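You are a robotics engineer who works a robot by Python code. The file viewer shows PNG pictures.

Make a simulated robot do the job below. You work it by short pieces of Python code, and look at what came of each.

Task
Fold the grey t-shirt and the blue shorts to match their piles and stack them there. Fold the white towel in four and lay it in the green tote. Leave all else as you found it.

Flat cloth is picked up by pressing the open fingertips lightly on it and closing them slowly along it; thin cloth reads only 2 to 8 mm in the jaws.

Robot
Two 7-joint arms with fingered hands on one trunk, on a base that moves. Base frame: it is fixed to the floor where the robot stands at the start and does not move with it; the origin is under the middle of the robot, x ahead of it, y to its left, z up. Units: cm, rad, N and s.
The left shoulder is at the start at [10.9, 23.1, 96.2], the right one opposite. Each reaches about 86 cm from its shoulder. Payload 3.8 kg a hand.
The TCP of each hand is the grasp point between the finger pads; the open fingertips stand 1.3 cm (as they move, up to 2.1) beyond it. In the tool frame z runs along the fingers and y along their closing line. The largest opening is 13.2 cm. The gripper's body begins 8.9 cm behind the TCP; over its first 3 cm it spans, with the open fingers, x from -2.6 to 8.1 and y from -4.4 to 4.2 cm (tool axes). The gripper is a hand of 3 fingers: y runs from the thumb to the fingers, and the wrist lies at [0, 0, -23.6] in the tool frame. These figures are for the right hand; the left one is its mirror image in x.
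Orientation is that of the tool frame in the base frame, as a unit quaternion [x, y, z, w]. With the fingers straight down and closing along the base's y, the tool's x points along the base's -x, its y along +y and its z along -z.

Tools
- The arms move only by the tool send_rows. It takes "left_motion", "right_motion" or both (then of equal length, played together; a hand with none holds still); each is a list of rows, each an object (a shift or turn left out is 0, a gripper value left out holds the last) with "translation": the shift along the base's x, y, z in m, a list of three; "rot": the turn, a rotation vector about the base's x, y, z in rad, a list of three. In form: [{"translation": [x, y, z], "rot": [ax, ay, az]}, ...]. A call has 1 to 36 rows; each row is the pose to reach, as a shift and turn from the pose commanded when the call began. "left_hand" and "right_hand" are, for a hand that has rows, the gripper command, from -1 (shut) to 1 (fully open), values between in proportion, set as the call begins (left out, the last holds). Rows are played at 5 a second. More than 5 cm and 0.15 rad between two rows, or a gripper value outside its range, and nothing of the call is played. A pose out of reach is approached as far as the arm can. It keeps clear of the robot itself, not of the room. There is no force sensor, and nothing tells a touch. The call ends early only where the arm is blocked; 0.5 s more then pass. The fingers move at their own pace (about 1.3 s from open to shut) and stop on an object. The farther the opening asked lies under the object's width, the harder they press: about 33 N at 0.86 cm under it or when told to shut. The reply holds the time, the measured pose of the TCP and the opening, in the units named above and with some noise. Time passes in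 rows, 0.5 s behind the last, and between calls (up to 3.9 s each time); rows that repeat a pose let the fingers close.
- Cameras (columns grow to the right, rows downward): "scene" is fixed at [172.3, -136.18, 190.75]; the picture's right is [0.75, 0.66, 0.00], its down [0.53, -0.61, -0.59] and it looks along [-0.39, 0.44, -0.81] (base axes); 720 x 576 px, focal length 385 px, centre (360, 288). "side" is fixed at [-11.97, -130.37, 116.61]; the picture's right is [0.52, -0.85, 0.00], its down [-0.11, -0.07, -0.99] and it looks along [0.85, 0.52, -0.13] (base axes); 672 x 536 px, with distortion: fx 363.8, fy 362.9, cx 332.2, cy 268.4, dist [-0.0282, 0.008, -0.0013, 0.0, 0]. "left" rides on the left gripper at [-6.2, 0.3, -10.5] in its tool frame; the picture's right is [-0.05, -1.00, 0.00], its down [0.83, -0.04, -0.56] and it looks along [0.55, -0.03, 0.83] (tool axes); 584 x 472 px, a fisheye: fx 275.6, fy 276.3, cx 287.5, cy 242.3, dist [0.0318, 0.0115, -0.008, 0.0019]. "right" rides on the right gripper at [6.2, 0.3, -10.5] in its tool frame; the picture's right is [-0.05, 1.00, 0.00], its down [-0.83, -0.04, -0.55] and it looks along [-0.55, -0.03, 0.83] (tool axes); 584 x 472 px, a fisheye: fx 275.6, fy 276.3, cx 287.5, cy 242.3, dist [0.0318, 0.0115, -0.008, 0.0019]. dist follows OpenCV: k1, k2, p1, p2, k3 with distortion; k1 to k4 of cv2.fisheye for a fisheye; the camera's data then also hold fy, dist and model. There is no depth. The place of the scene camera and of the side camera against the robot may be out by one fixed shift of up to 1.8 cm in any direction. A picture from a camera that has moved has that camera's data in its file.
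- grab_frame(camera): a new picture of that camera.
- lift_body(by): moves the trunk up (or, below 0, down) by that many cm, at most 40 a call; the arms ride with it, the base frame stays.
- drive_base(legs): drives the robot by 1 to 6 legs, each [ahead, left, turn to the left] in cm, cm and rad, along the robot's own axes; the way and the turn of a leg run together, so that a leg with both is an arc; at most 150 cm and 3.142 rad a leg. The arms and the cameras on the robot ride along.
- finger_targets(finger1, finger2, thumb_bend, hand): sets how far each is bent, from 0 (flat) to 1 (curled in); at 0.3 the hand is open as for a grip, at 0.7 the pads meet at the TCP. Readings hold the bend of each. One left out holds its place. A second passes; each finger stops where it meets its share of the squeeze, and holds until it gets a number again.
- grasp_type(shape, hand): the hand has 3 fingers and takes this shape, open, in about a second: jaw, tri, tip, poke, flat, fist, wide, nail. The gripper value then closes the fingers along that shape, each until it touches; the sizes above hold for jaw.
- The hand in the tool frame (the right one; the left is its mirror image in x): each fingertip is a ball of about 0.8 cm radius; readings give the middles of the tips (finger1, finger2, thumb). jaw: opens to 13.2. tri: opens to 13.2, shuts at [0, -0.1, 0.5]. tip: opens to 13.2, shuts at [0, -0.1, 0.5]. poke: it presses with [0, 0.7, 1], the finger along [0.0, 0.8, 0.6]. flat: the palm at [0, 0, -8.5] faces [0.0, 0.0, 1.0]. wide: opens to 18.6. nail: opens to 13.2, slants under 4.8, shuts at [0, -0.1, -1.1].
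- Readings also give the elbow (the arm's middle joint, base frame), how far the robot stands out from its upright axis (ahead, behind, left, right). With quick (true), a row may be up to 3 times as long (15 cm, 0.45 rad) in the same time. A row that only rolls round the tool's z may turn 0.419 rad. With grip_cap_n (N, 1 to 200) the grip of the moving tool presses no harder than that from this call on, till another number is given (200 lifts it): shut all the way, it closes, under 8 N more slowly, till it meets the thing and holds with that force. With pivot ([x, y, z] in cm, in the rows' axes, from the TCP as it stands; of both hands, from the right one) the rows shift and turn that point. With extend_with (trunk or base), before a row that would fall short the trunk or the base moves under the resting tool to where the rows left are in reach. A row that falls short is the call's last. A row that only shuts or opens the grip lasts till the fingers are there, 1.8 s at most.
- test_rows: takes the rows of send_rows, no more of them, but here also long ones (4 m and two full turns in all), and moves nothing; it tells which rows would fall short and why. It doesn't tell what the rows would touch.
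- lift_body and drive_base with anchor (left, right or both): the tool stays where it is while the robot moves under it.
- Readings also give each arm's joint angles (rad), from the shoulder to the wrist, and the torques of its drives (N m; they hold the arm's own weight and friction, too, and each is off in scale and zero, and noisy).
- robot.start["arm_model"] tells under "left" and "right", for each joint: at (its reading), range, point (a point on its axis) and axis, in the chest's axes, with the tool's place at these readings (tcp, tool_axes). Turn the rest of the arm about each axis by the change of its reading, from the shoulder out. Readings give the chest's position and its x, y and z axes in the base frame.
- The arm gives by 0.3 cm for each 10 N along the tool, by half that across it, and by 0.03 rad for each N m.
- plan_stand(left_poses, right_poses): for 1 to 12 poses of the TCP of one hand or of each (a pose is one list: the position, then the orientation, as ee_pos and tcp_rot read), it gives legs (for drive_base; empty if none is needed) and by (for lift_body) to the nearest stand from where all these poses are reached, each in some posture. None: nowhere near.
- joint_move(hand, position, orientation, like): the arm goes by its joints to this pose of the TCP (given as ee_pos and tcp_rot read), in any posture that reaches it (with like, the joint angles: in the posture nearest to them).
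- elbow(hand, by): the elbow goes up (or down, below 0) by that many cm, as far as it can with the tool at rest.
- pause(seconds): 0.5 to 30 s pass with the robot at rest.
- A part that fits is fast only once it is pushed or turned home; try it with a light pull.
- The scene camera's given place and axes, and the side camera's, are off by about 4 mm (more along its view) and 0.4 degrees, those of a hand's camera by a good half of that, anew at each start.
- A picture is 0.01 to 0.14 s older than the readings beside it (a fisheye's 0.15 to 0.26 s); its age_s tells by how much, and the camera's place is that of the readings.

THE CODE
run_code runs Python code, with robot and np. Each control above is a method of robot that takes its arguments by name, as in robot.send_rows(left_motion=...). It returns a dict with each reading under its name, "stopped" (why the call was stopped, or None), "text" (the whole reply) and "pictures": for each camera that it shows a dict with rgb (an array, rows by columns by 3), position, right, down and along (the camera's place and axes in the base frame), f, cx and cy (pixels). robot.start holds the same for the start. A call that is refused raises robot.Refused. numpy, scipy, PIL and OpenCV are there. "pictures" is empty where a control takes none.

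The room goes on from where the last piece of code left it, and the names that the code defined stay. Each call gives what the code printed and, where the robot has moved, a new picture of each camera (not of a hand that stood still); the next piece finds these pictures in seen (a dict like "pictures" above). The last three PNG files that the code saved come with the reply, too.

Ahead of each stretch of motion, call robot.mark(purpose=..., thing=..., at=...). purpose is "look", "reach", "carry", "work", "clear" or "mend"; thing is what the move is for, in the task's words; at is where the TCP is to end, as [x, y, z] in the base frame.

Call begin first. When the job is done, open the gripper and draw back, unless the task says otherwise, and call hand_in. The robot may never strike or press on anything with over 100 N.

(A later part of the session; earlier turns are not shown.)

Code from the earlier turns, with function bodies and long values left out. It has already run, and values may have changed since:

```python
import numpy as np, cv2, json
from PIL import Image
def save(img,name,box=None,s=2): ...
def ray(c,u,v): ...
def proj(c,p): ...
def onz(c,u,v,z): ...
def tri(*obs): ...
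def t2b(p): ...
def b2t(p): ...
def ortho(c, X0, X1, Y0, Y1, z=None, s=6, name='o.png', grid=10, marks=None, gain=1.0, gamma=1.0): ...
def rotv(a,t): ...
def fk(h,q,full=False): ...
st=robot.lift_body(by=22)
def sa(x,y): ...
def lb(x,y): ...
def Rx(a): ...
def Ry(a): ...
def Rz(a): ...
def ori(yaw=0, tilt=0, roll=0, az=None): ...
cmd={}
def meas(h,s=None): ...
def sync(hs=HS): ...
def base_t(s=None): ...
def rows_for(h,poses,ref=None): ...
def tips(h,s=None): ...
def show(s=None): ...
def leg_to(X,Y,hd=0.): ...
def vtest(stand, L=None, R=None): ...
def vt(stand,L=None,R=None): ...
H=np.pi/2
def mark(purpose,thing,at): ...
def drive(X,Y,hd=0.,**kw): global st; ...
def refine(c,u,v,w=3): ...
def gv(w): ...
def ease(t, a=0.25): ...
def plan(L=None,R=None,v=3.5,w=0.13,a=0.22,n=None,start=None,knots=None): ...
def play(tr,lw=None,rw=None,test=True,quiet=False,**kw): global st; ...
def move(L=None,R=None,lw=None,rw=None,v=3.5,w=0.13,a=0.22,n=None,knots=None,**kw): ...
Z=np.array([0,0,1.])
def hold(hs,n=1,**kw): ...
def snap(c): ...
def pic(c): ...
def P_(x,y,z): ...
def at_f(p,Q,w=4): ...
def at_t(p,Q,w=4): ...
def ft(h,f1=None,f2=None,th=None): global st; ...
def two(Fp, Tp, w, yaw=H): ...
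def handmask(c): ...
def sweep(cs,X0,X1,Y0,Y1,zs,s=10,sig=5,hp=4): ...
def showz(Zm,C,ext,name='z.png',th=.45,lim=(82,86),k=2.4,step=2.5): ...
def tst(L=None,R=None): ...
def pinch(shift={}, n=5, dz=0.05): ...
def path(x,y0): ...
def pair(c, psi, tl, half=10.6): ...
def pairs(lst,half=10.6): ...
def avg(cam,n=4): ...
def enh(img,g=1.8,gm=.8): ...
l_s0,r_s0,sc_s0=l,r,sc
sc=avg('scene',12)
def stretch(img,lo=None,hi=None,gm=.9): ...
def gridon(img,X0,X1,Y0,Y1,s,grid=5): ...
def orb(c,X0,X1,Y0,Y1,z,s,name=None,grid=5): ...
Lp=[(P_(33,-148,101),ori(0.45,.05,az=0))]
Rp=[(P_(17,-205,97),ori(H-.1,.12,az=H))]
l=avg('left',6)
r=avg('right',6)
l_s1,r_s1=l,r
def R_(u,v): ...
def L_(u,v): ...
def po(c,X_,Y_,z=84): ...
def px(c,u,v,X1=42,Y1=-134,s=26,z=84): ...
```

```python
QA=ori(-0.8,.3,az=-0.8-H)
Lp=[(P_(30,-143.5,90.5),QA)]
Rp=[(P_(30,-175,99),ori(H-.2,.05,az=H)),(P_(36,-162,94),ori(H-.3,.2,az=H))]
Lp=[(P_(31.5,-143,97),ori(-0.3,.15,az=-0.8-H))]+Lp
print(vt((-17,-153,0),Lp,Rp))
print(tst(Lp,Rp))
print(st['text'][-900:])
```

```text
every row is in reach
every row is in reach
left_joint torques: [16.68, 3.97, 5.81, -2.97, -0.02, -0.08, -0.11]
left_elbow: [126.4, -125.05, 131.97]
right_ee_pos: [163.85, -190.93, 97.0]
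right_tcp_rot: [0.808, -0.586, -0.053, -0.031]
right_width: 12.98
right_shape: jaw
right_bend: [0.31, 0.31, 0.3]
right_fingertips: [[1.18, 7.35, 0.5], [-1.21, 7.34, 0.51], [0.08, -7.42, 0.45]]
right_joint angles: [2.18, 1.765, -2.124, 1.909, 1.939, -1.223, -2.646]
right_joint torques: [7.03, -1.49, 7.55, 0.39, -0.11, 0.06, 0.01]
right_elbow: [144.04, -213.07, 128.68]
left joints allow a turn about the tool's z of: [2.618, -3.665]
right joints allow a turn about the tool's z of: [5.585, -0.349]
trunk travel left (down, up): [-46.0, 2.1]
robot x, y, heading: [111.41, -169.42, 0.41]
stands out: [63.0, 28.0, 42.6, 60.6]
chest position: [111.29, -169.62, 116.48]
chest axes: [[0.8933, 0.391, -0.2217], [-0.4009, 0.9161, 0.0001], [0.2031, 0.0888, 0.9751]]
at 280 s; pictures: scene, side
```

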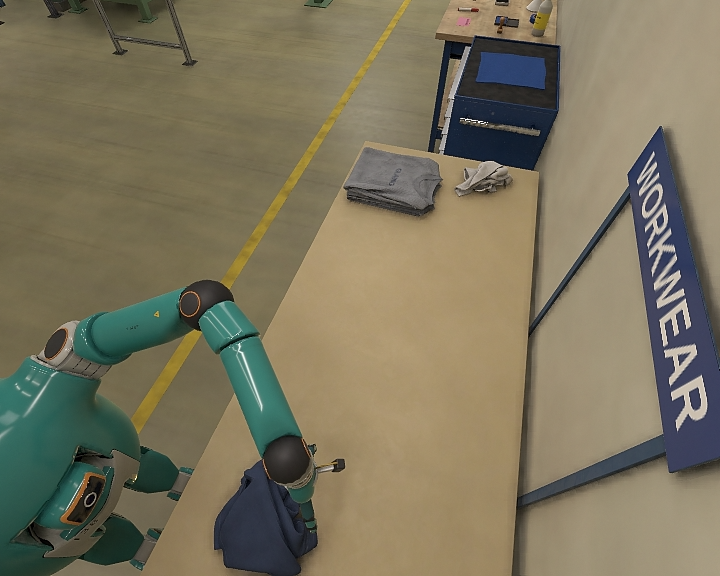

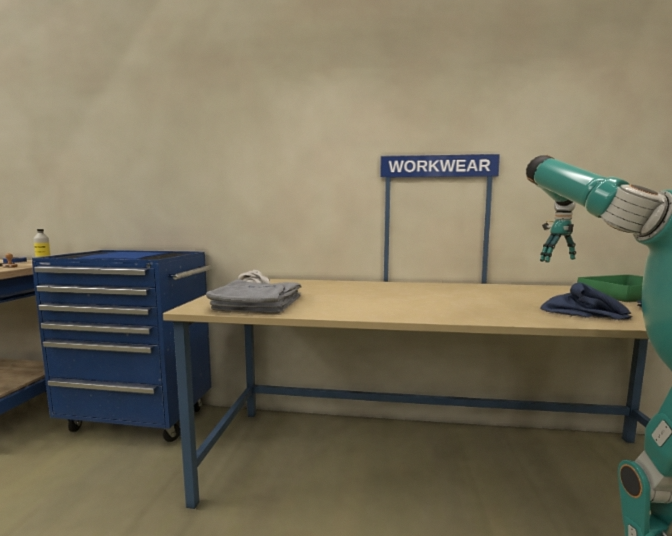

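```python
mark('reach','blue shorts',(30,-143.5,90.5))
move(Lp,Rp,lw=2.5,rw=5)
l=avg('left',5); r=avg('right',5); l_s2,r_s2=l,r
save(stretch(l['rgb']),'a.png',(100,0,500,360),3)
save(stretch(r['rgb']),'b.png',(100,40,500,400),3)
```

```text
t 284.4 stopped None base [ -22.14 -164.12   -0.01] chest z 116.48
  left p [  30.1  -143.52   90.46] err [ 0.1  -0.02 -0.04] rerr 0.002 w 2.3 tipz [89.36 89.43 90.76] 
     q [ 1.77  0.99 -1.72  1.29 -0.99  1.31 -1.85] tau [17.26  5.36  5.98 -1.49  0.18  0.01 -0.07] elb [   9.95 -124.63  121.62]
  right p [  35.97 -161.93   94.01] err [-0.03  0.07  0.01] rerr 0.003 w 4.98 tipz [93.49 93.92 93.46] 
     q [ 1.99  0.44 -1.81  0.94  2.21 -1.17 -2.09] tau [17.11  6.62  6.02 -1.16 -0.09  0.16 -0.02] elb [  13.75 -185.65  124.32]
at 284 s; pictures: scene, right, left, side, a.png, b.png
```

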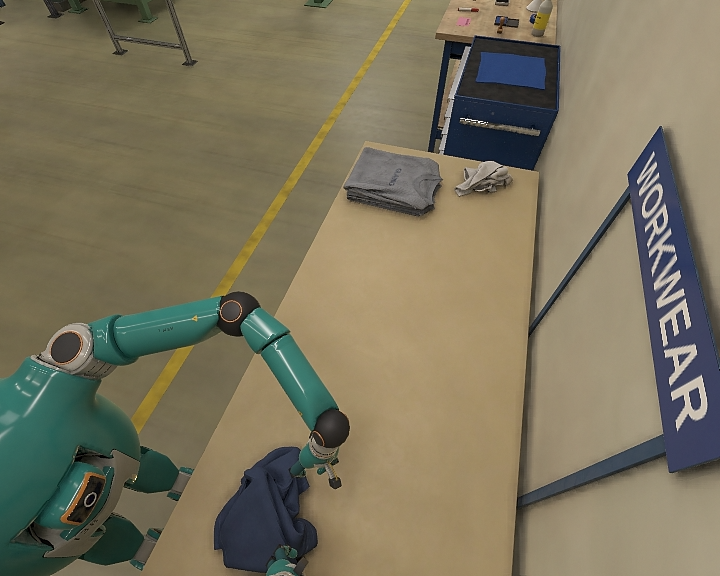

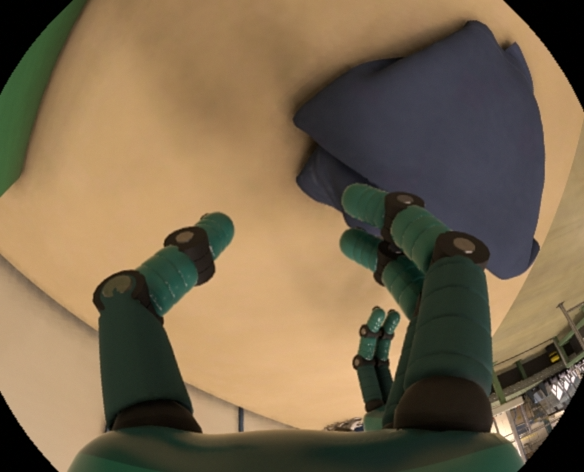

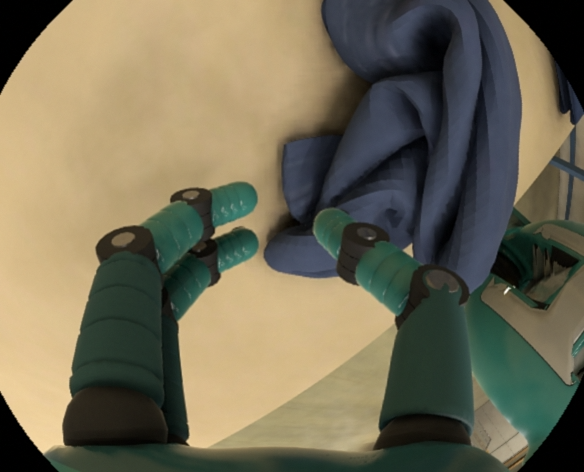

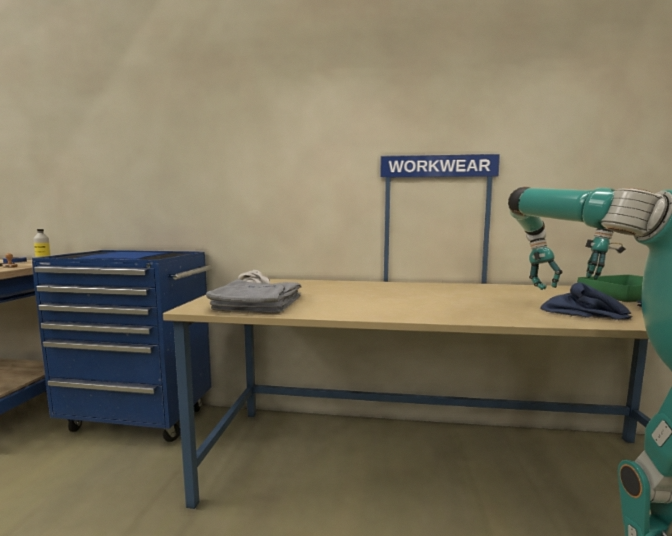

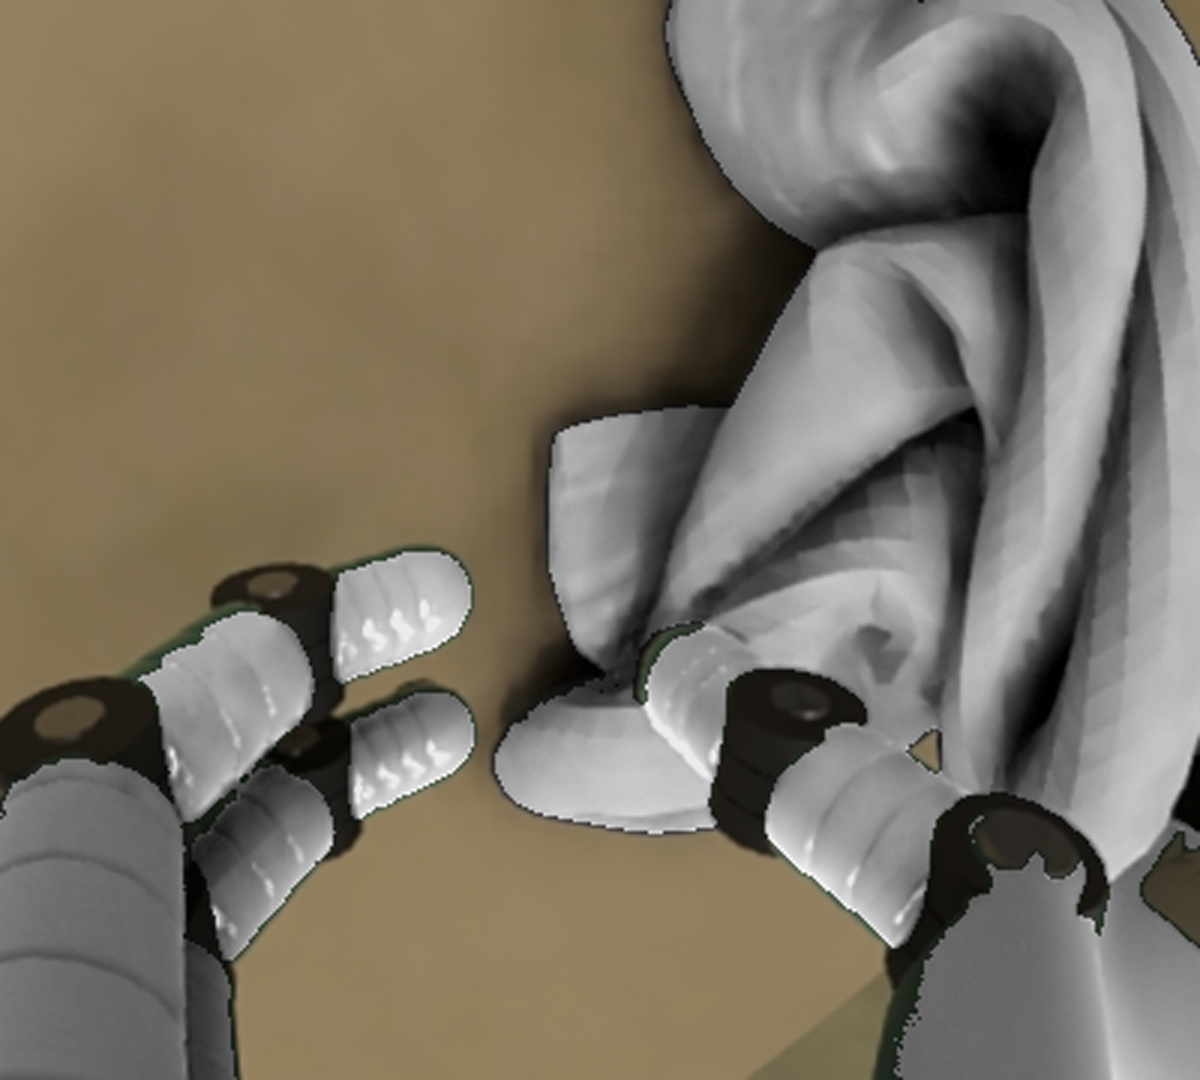

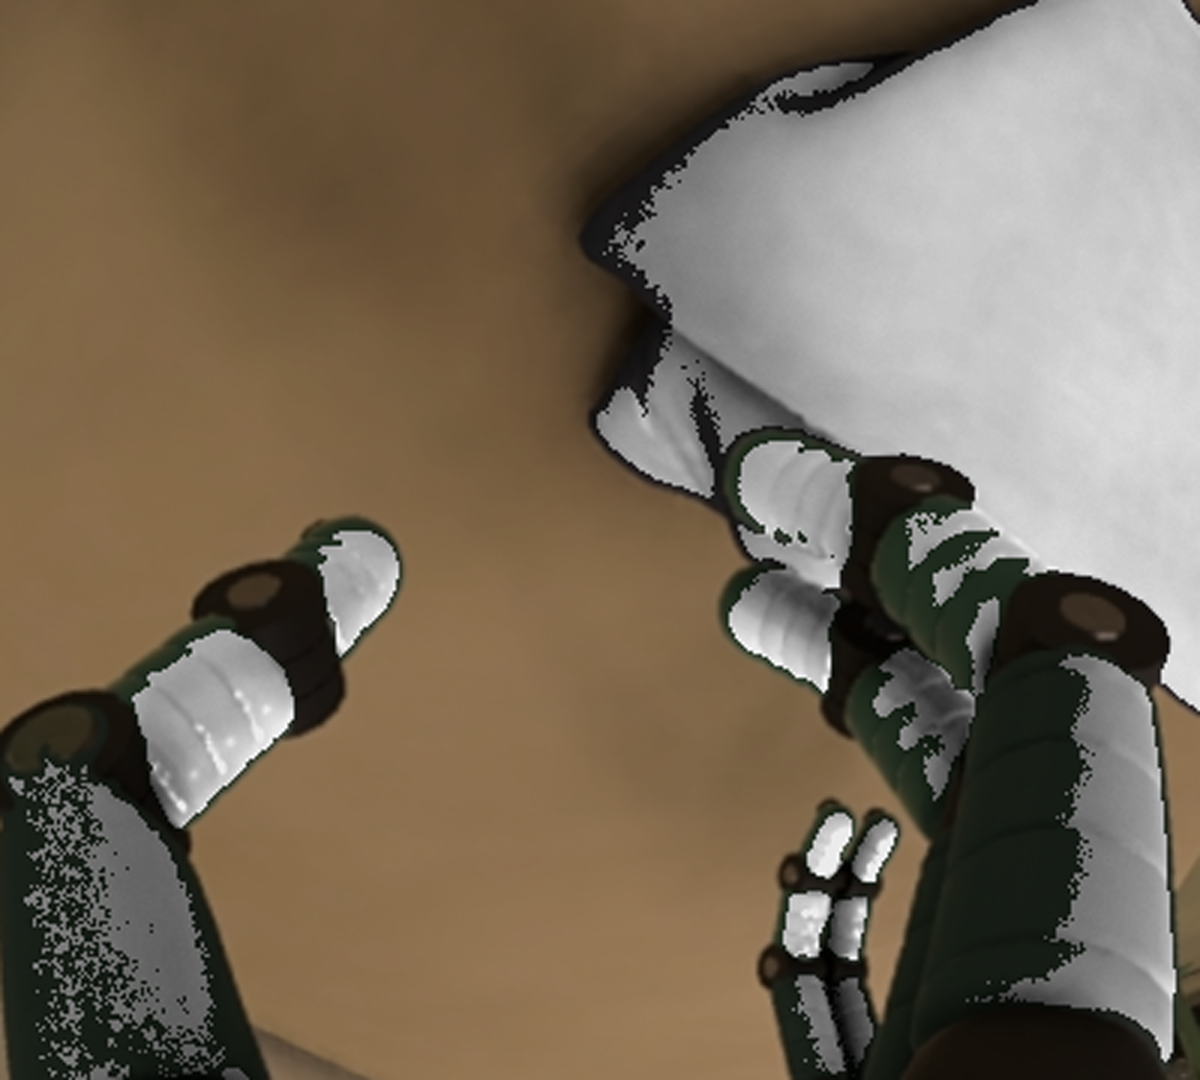

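```python
p,e=tri((l_s2,285,144),px(l_s1,316,311),px(l_s0,318,328)); print(b2t(p),e)
a=ortho(l_s2,21,35,-153,-139,z=83.3,s=45,name=None,grid=1,gain=2.2); b=ortho(l_s1,21,35,-153,-139,z=83.3,s=45,name=None,grid=1,gain=2.2); c=ortho(l_s0,21,35,-153,-139,z=83.3,s=45,name=None,grid=1,gain=2.2)
Image.fromarray(np.hstack([a,b,c])).save('a.png'); print(b2t(l_s2['position']),b2t(l_s1['position']))
```

```text
[  29.83 -146.24   83.02] [0.09258293264232904, 0.07705822223182747, 0.09968110503714957]
[  36.83 -145.51  100.47] [  38.06 -144.89  111.79]
at 284 s; pictures: a.png
```

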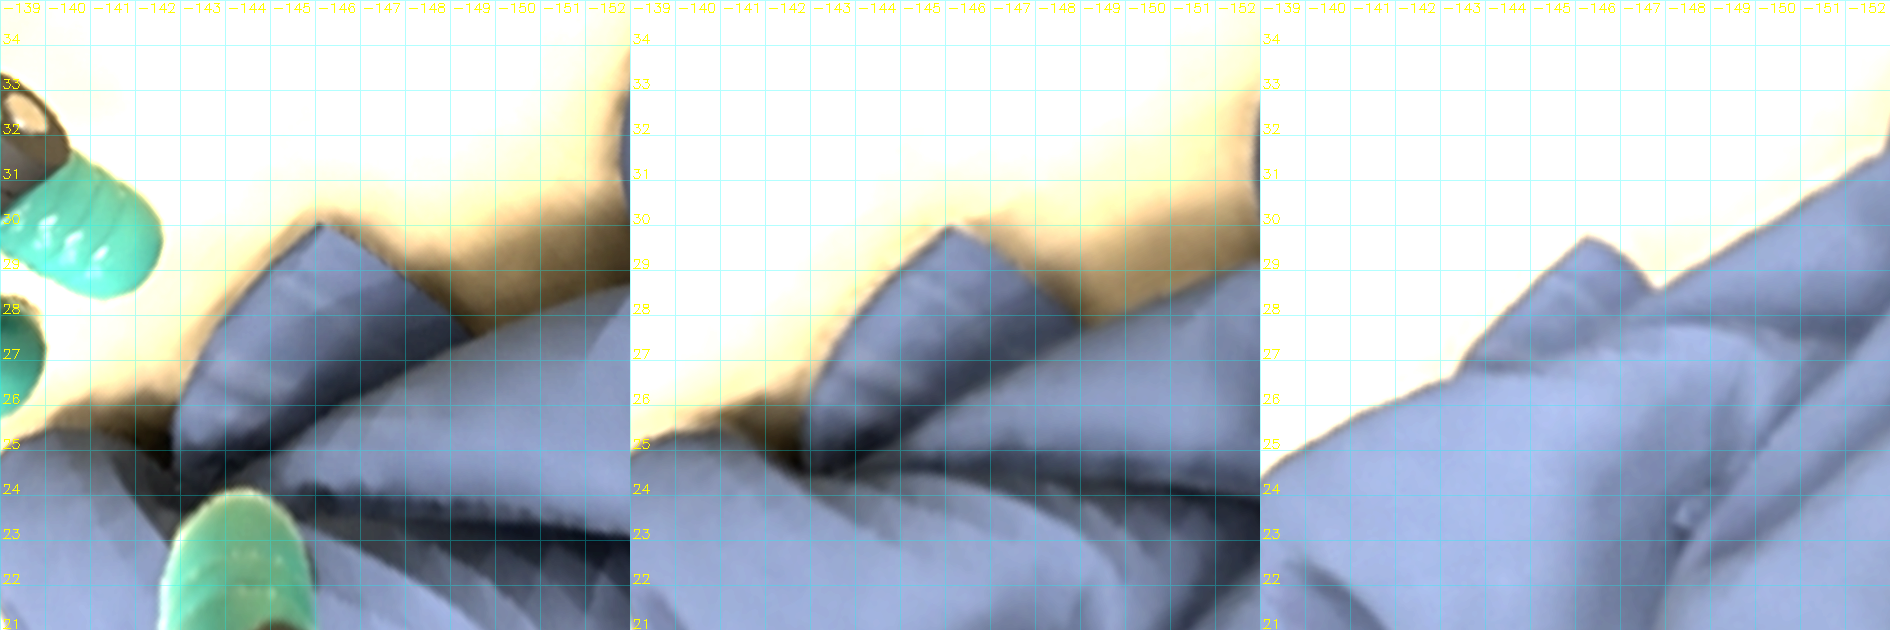

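```python
E=P_(28.75,-144.95,0); nA=P_(np.cos(.75),np.sin(.75),0)
QA=ori(.75-H,.09,az=.75+np.pi)
p1=at_f(E+nA*2.9+Z*84.4,QA,2.4); p2=at_f(E+nA*1.4+Z*83.08,QA,2.4)
mark('reach','blue shorts',p2[0])
move([p1,p2],v=2,n=6)
print(tips('left'))
l=pic('left'); save(enh(l['rgb'],2),'a.png',(150,80,450,340),4)
```

```text
t 286.0 stopped None base [ -22.14 -164.12   -0.01] chest z 116.51
  left p [  28.56 -145.17   83.8 ] err [0.25 0.19 0.04] rerr 0.004 w 2.29 tipz [83.09 83.15 83.65] 
     q [ 1.78  0.94 -1.86  1.51 -1.25  1.06 -1.58] tau [15.53  4.52  5.92 -1.25  0.19  0.02 -0.16] elb [  10.91 -126.09  121.57]
  right p [  35.96 -161.94   94.01] err [-0.04  0.06  0.01] rerr 0.004 w 4.98 tipz [93.49 93.92 93.46] 
     q [ 1.98  0.44 -1.81  0.94  2.21 -1.17 -2.1 ] tau [16.99  5.95  5.66 -1.12 -0.07  0.16 -0.09] elb [  13.75 -185.65  124.32]
[[  30.81 -144.72   83.09]
 [  29.07 -142.94   83.15]
 [  26.99 -146.64   83.65]]
at 286 s; pictures: scene, left, side, a.png
```

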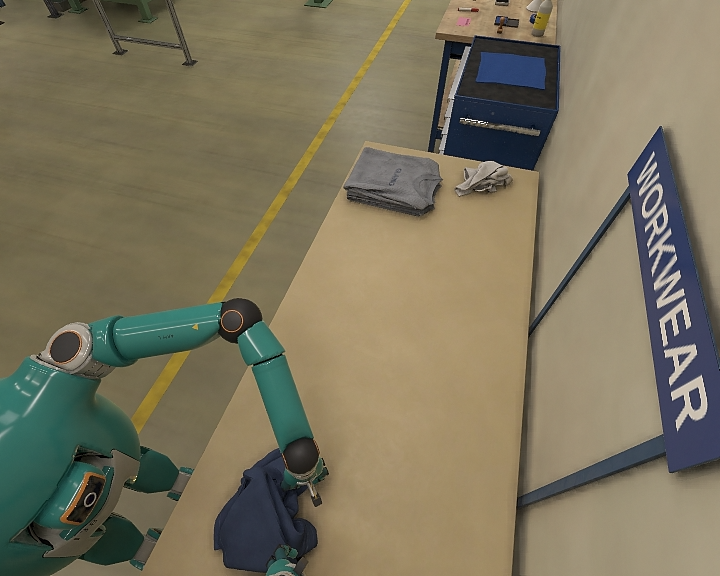

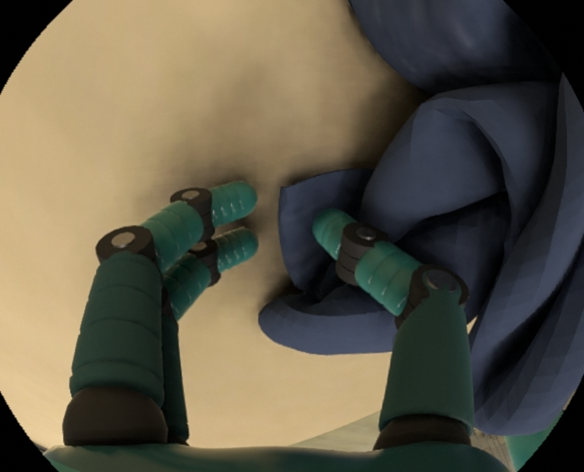

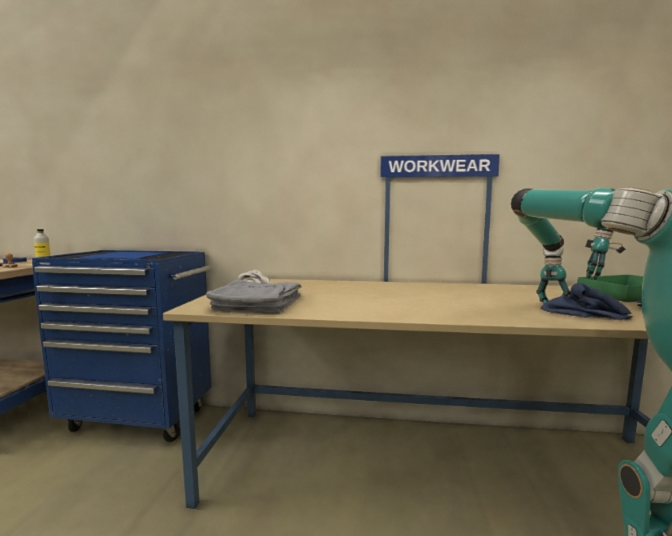

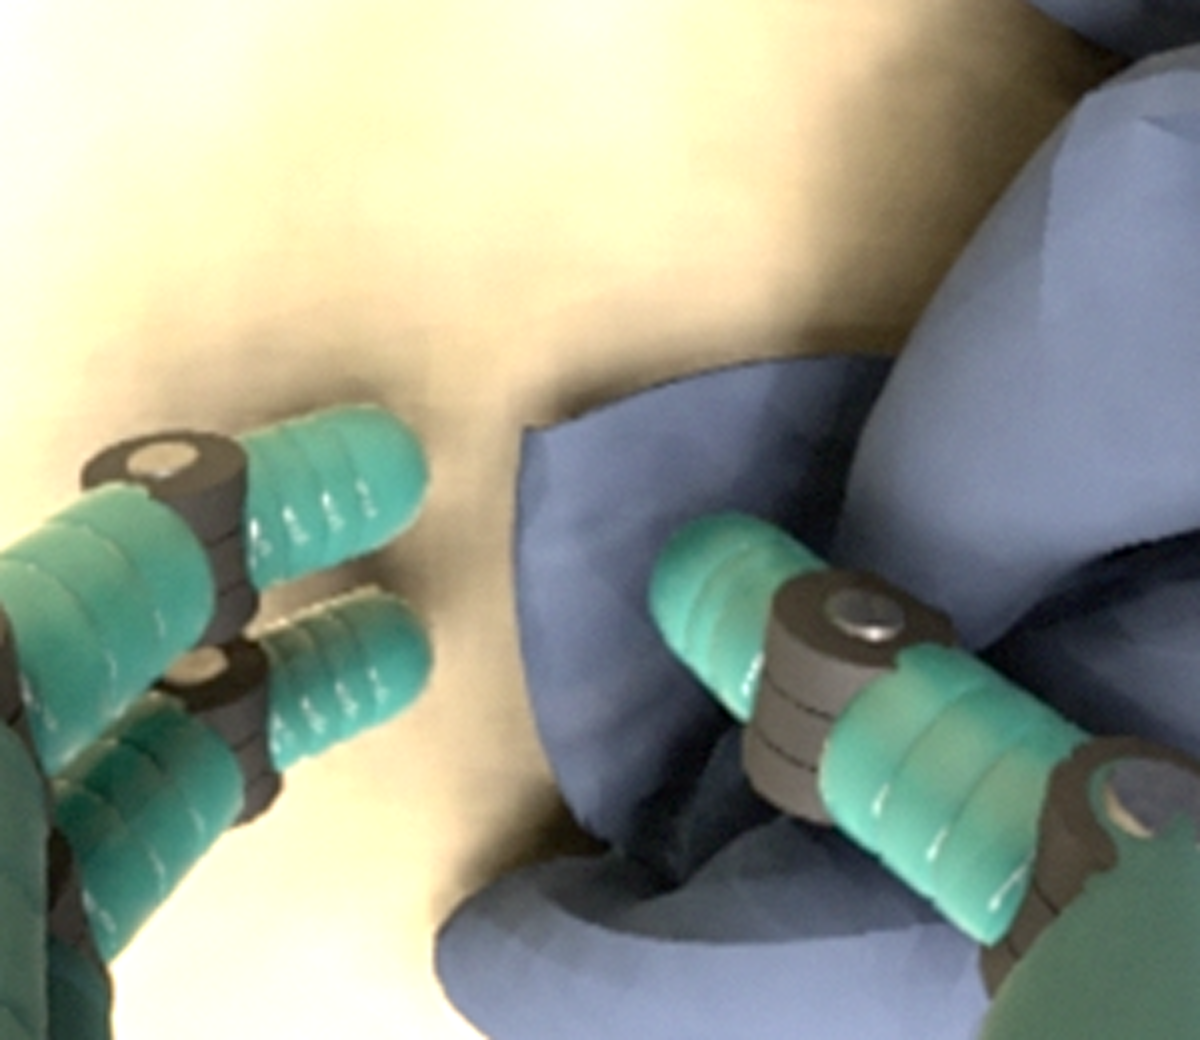

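```python
mark('reach','blue shorts',cmd['left'][0]-nA*.9)
pinch({'left':-nA*.9},n=5,dz=-0.05)
l=pic('left'); save(enh(l['rgb'],2),'a.png',(150,80,450,340),3)
mark('carry','blue shorts',(32,-140,90))
move([(cmd['left'][0]+Z*2.0+nA*1,QA),(P_(32,-140,90),ori(-.3,.1,az=np.pi))],v=2.5)
l=pic('left'); save(enh(l['rgb'],2),'b.png',None,2)
orb(pic('scene'),0,50,-170,-120,84,18,'c.png')
```

```text
[0.01]
t 288.2 stopped None base [ -22.14 -164.12   -0.01] chest z 116.51
  left p [  27.79 -145.89   83.81] err [0.13 0.08 0.1 ] rerr 0.005 w 0.01 tipz [83.07 83.16 83.44] 
     q [ 1.78  0.94 -1.86  1.54 -1.27  1.05 -1.54] tau [15.34  4.44  5.49 -1.08  0.12 -0.03 -0.12] elb [  10.68 -126.09  121.74]
  right p [  35.96 -161.94   94.  ] err [-0.04  0.06  0.  ] rerr 0.004 w 4.98 tipz [93.48 93.91 93.45] 
     q [ 1.98  0.44 -1.81  0.94  2.21 -1.17 -2.1 ] tau [17.46  6.34  5.49 -1.01 -0.05  0.13 -0.06] elb [  13.75 -185.65  124.32]
t 289.9 stopped None base [ -22.14 -164.12   -0.01] chest z 116.51
  left p [  32.14 -139.93   89.98] err [ 0.14  0.07 -0.02] rerr 0.007 w 0.01 tipz [89.26 89.5  89.47] 
     q [ 1.86  0.96 -1.86  1.32 -1.14  1.26 -1.27] tau [17.6   4.35  5.32 -2.34 -0.2   0.06 -0.07] elb [  10.47 -125.71  123.7 ]
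  right p [  35.97 -161.95   94.  ] err [-0.03  0.05  0.  ] rerr 0.004 w 4.98 tipz [93.48 93.91 93.45] 
     q [ 1.98  0.44 -1.81  0.94  2.21 -1.17 -2.1 ] tau [16.93  5.73  5.49 -0.85 -0.04  0.13 -0.03] elb [  13.75 -185.65  124.32]
at 290 s; pictures: scene, left, side, a.png, b.png, c.png
```

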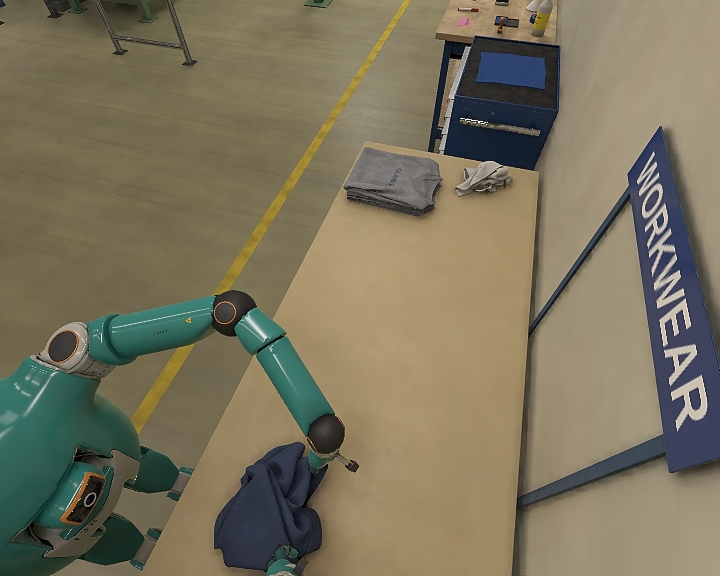

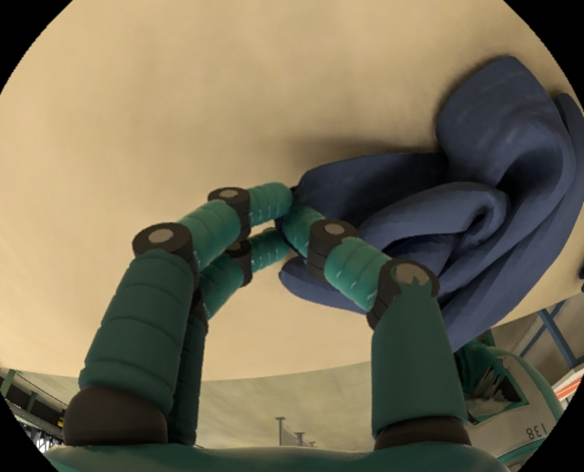

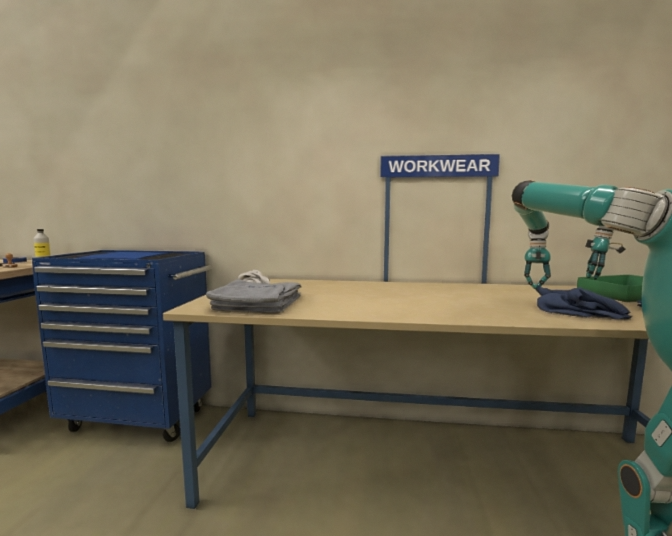

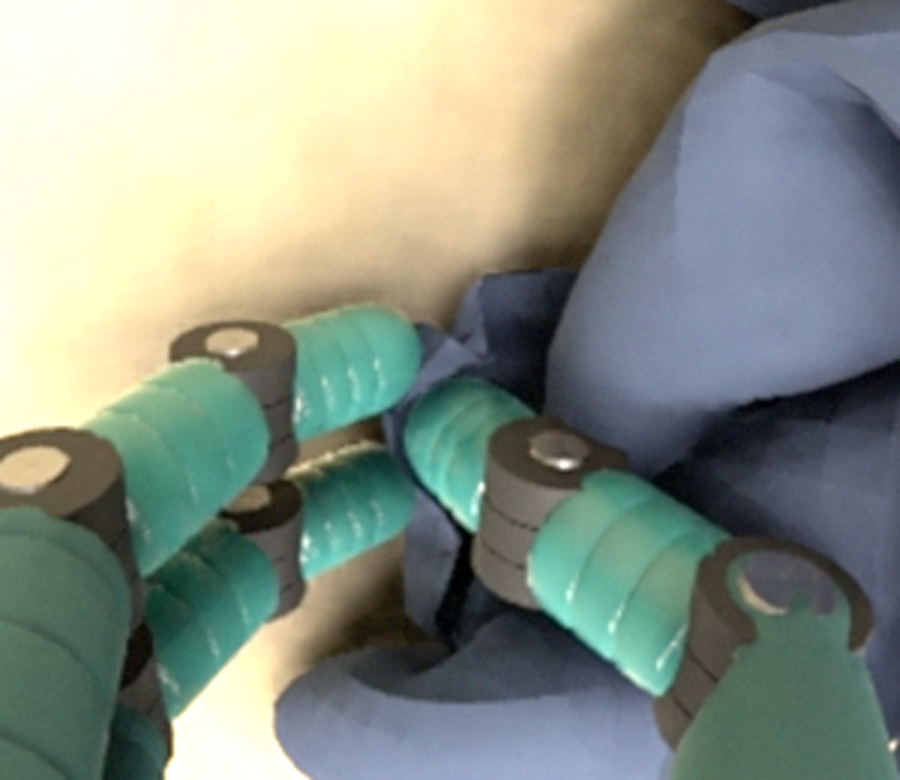

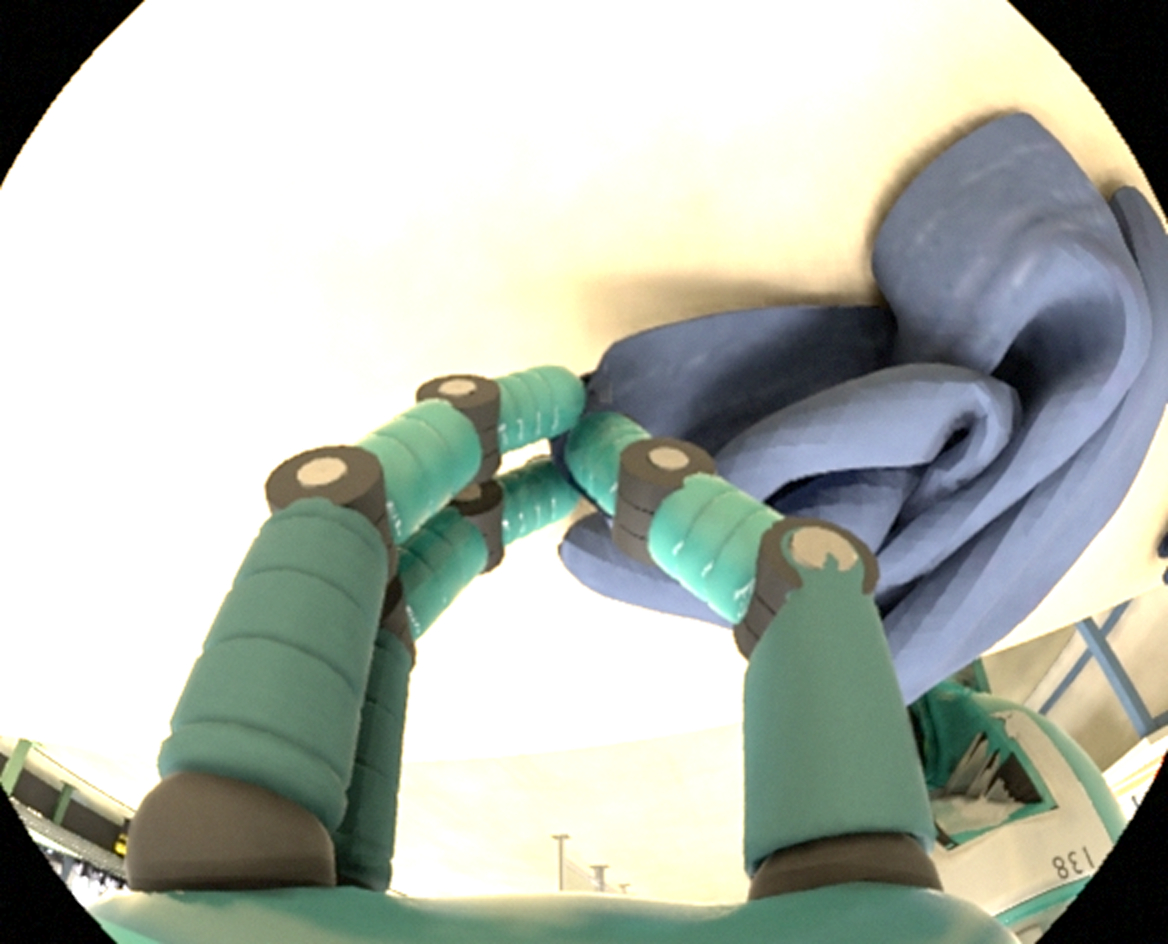

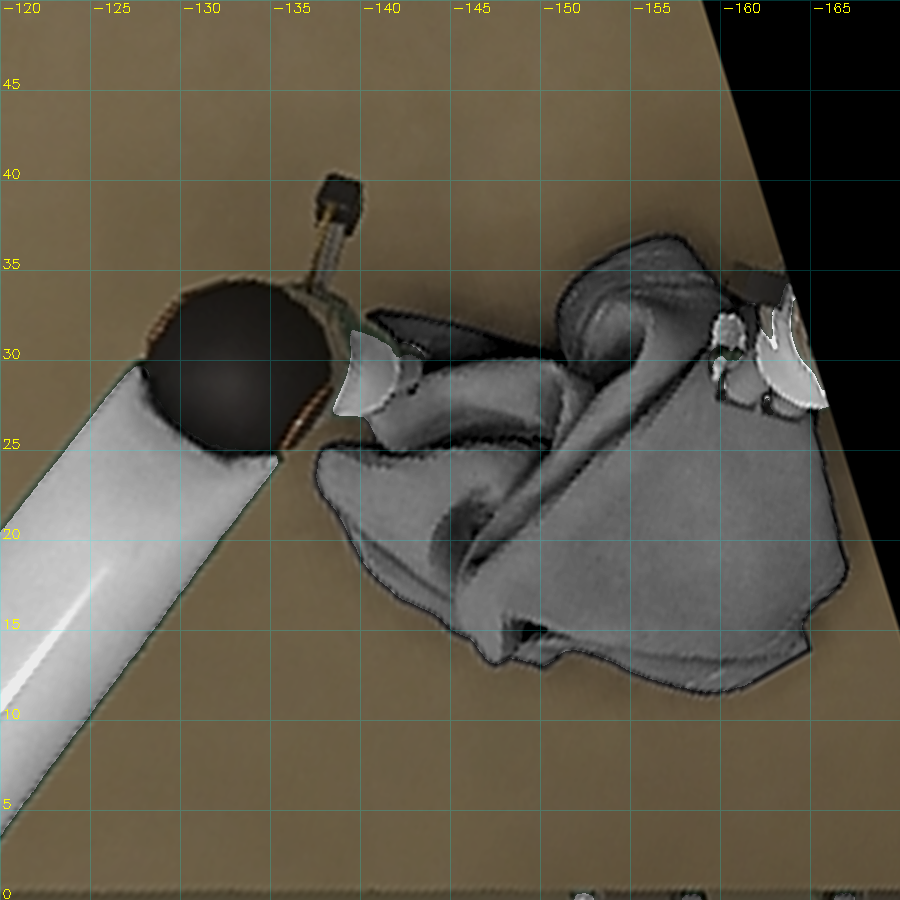

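```python
Lp=[(P_(33,-133,97),ori(.5,.15,az=0)),(P_(32,-124,104),ori(H-.2,.25,az=0))]
Rp=[(P_(36,-163,96),ori(H-.3,.2,az=H)),(P_(34,-165,99),ori(H-.2,.25,az=H))]
mark('carry','blue shorts',(32,-124,104))
move(Lp,Rp,rw=11)
l=pic('left'); r=pic('right')
Image.fromarray(np.hstack([enh(l['rgb'],2),enh(r['rgb'],2)])).resize((1752,708)).save('b.png')
orb(pic('scene'),0,50,-170,-110,84,16,'c.png')
```

```text
t 293.8 stopped None base [ -22.14 -164.12   -0.01] chest z 116.51
  left p [  32.04 -124.03  103.9 ] err [ 0.04 -0.03 -0.1 ] rerr 0.004 w 0.01 tipz [103.29 103.15 103.58] 
     q [ 2.21  1.48 -2.06  1.57 -1.24  1.14  0.21] tau [13.06 -0.6   6.32 -2.74 -0.34 -0.16 -0.06] elb [  -1.85 -115.86  131.56]
  right p [  34.17 -164.95   99.02] err [0.17 0.05 0.02] rerr 0.008 w 10.93 tipz [98.59 99.15 98.34] 
     q [ 2.06  0.63 -1.79  1.17  2.23 -1.15 -2.15] tau [16.59  5.45  6.22 -1.17 -0.06  0.07 -0.06] elb [  12.66 -190.51  127.83]
at 294 s; pictures: scene, right, left, side, b.png, c.png
```

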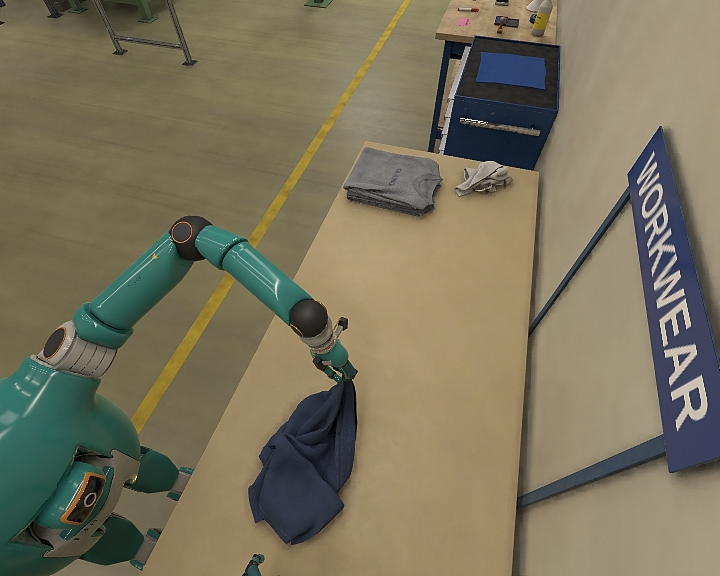

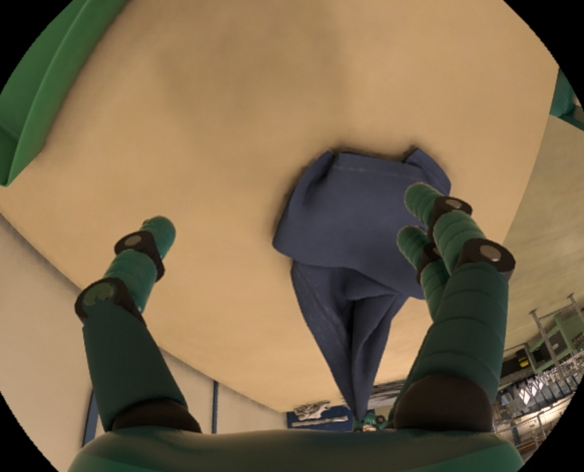

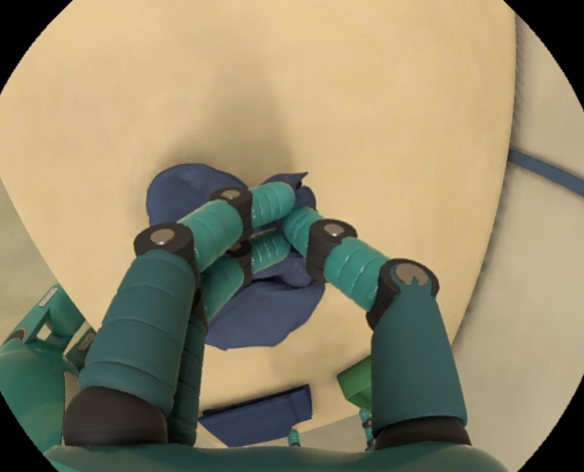

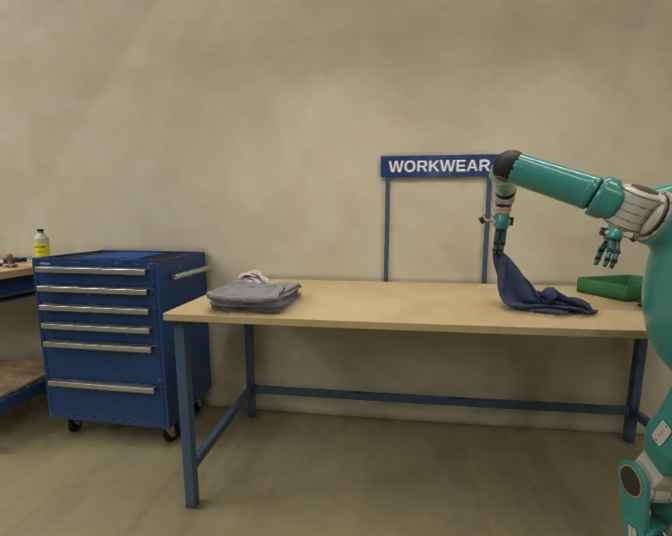

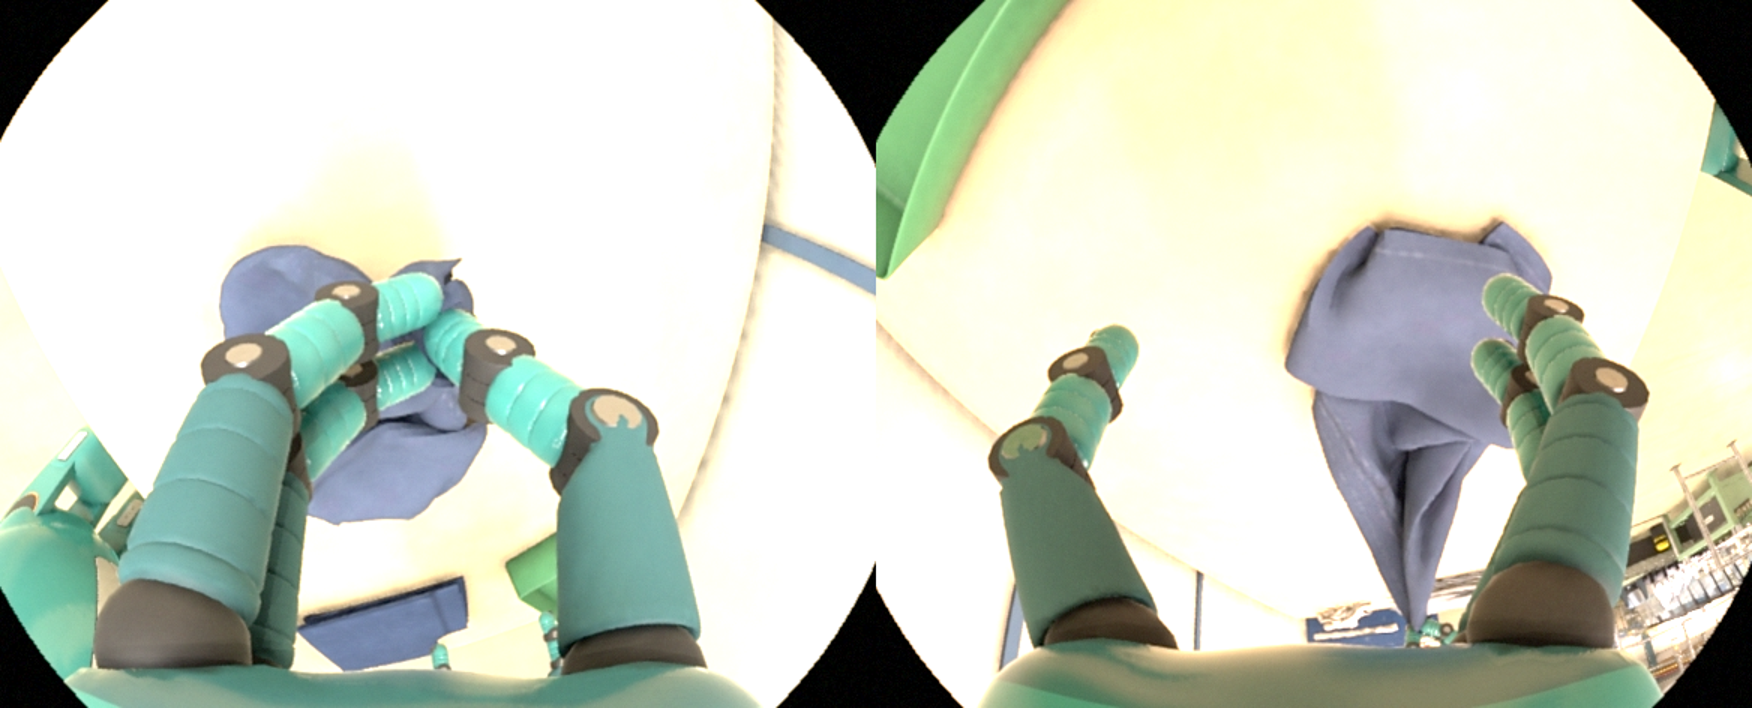

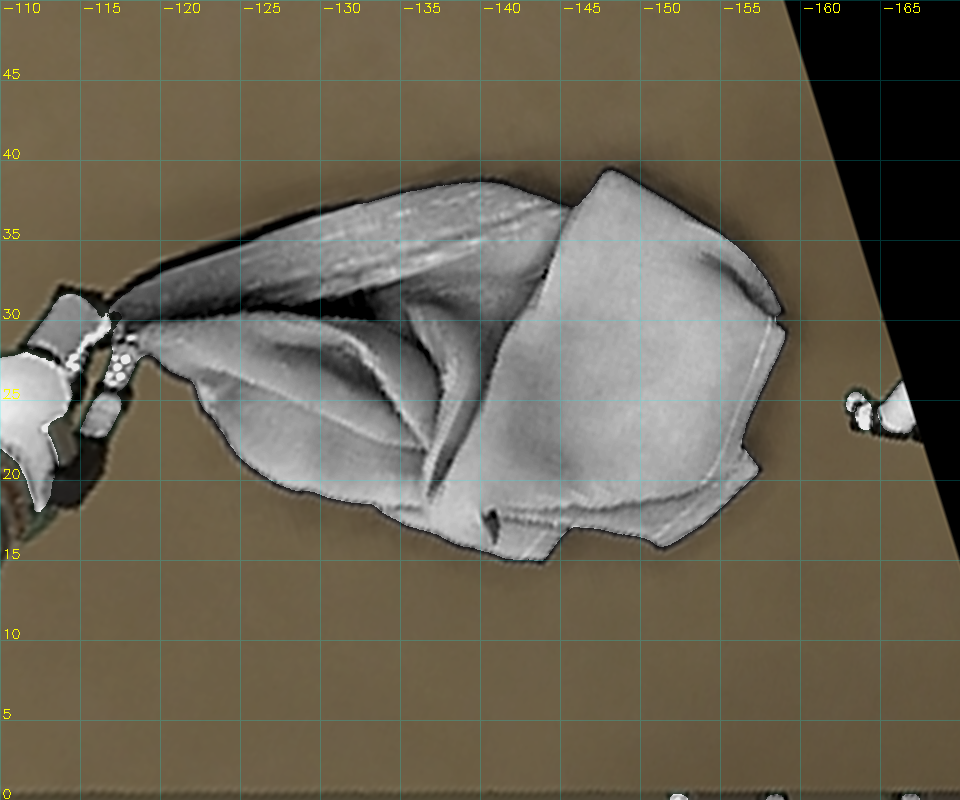

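```python
Lp=[(P_(35,-122,112),ori(.6,.45,az=0)),(P_(36,-121,119),ori(0,.75,az=-.2))]
print(tst(Lp))
mark('carry','blue shorts',(36,-121,119))
move(Lp)
l=pic('left'); r=snap('right'); sc=pic('scene')
Image.fromarray(np.hstack([enh(l['rgb'],2),enh(r['rgb'],2)])).resize((1752,708)).save('b.png')
save(stretch(sc['rgb']),'c.png',(230,330,400,560),5)
save(enh(pic('side')['rgb'],2.2),'a.png',(450,180,640,330),6)
```

```text
every row is in reach
t 297.0 stopped None base [ -22.14 -164.12   -0.01] chest z 116.5
  left p [  36.1  -121.06  119.  ] err [ 0.1  -0.06  0.  ] rerr 0.004 w 0.01 tipz [119.34 117.68 118.7 ] 
     q [ 2.27  1.71 -1.83  1.57 -1.27  0.97 -1.27] tau [10.43 -2.16  7.99 -2.72 -0.06 -0.92 -0.12] elb [  -8.44 -112.41  130.7 ]
  right p [  34.17 -164.94   99.01] err [0.17 0.06 0.01] rerr 0.008 w 10.93 tipz [98.58 99.14 98.33] 
     q [ 2.06  0.63 -1.79  1.17  2.23 -1.15 -2.15] tau [16.11  5.11  6.37 -1.   -0.02  0.13 -0.02] elb [  12.66 -190.51  127.83]
at 298 s; pictures: scene, left, side, b.png, c.png, a.png
```

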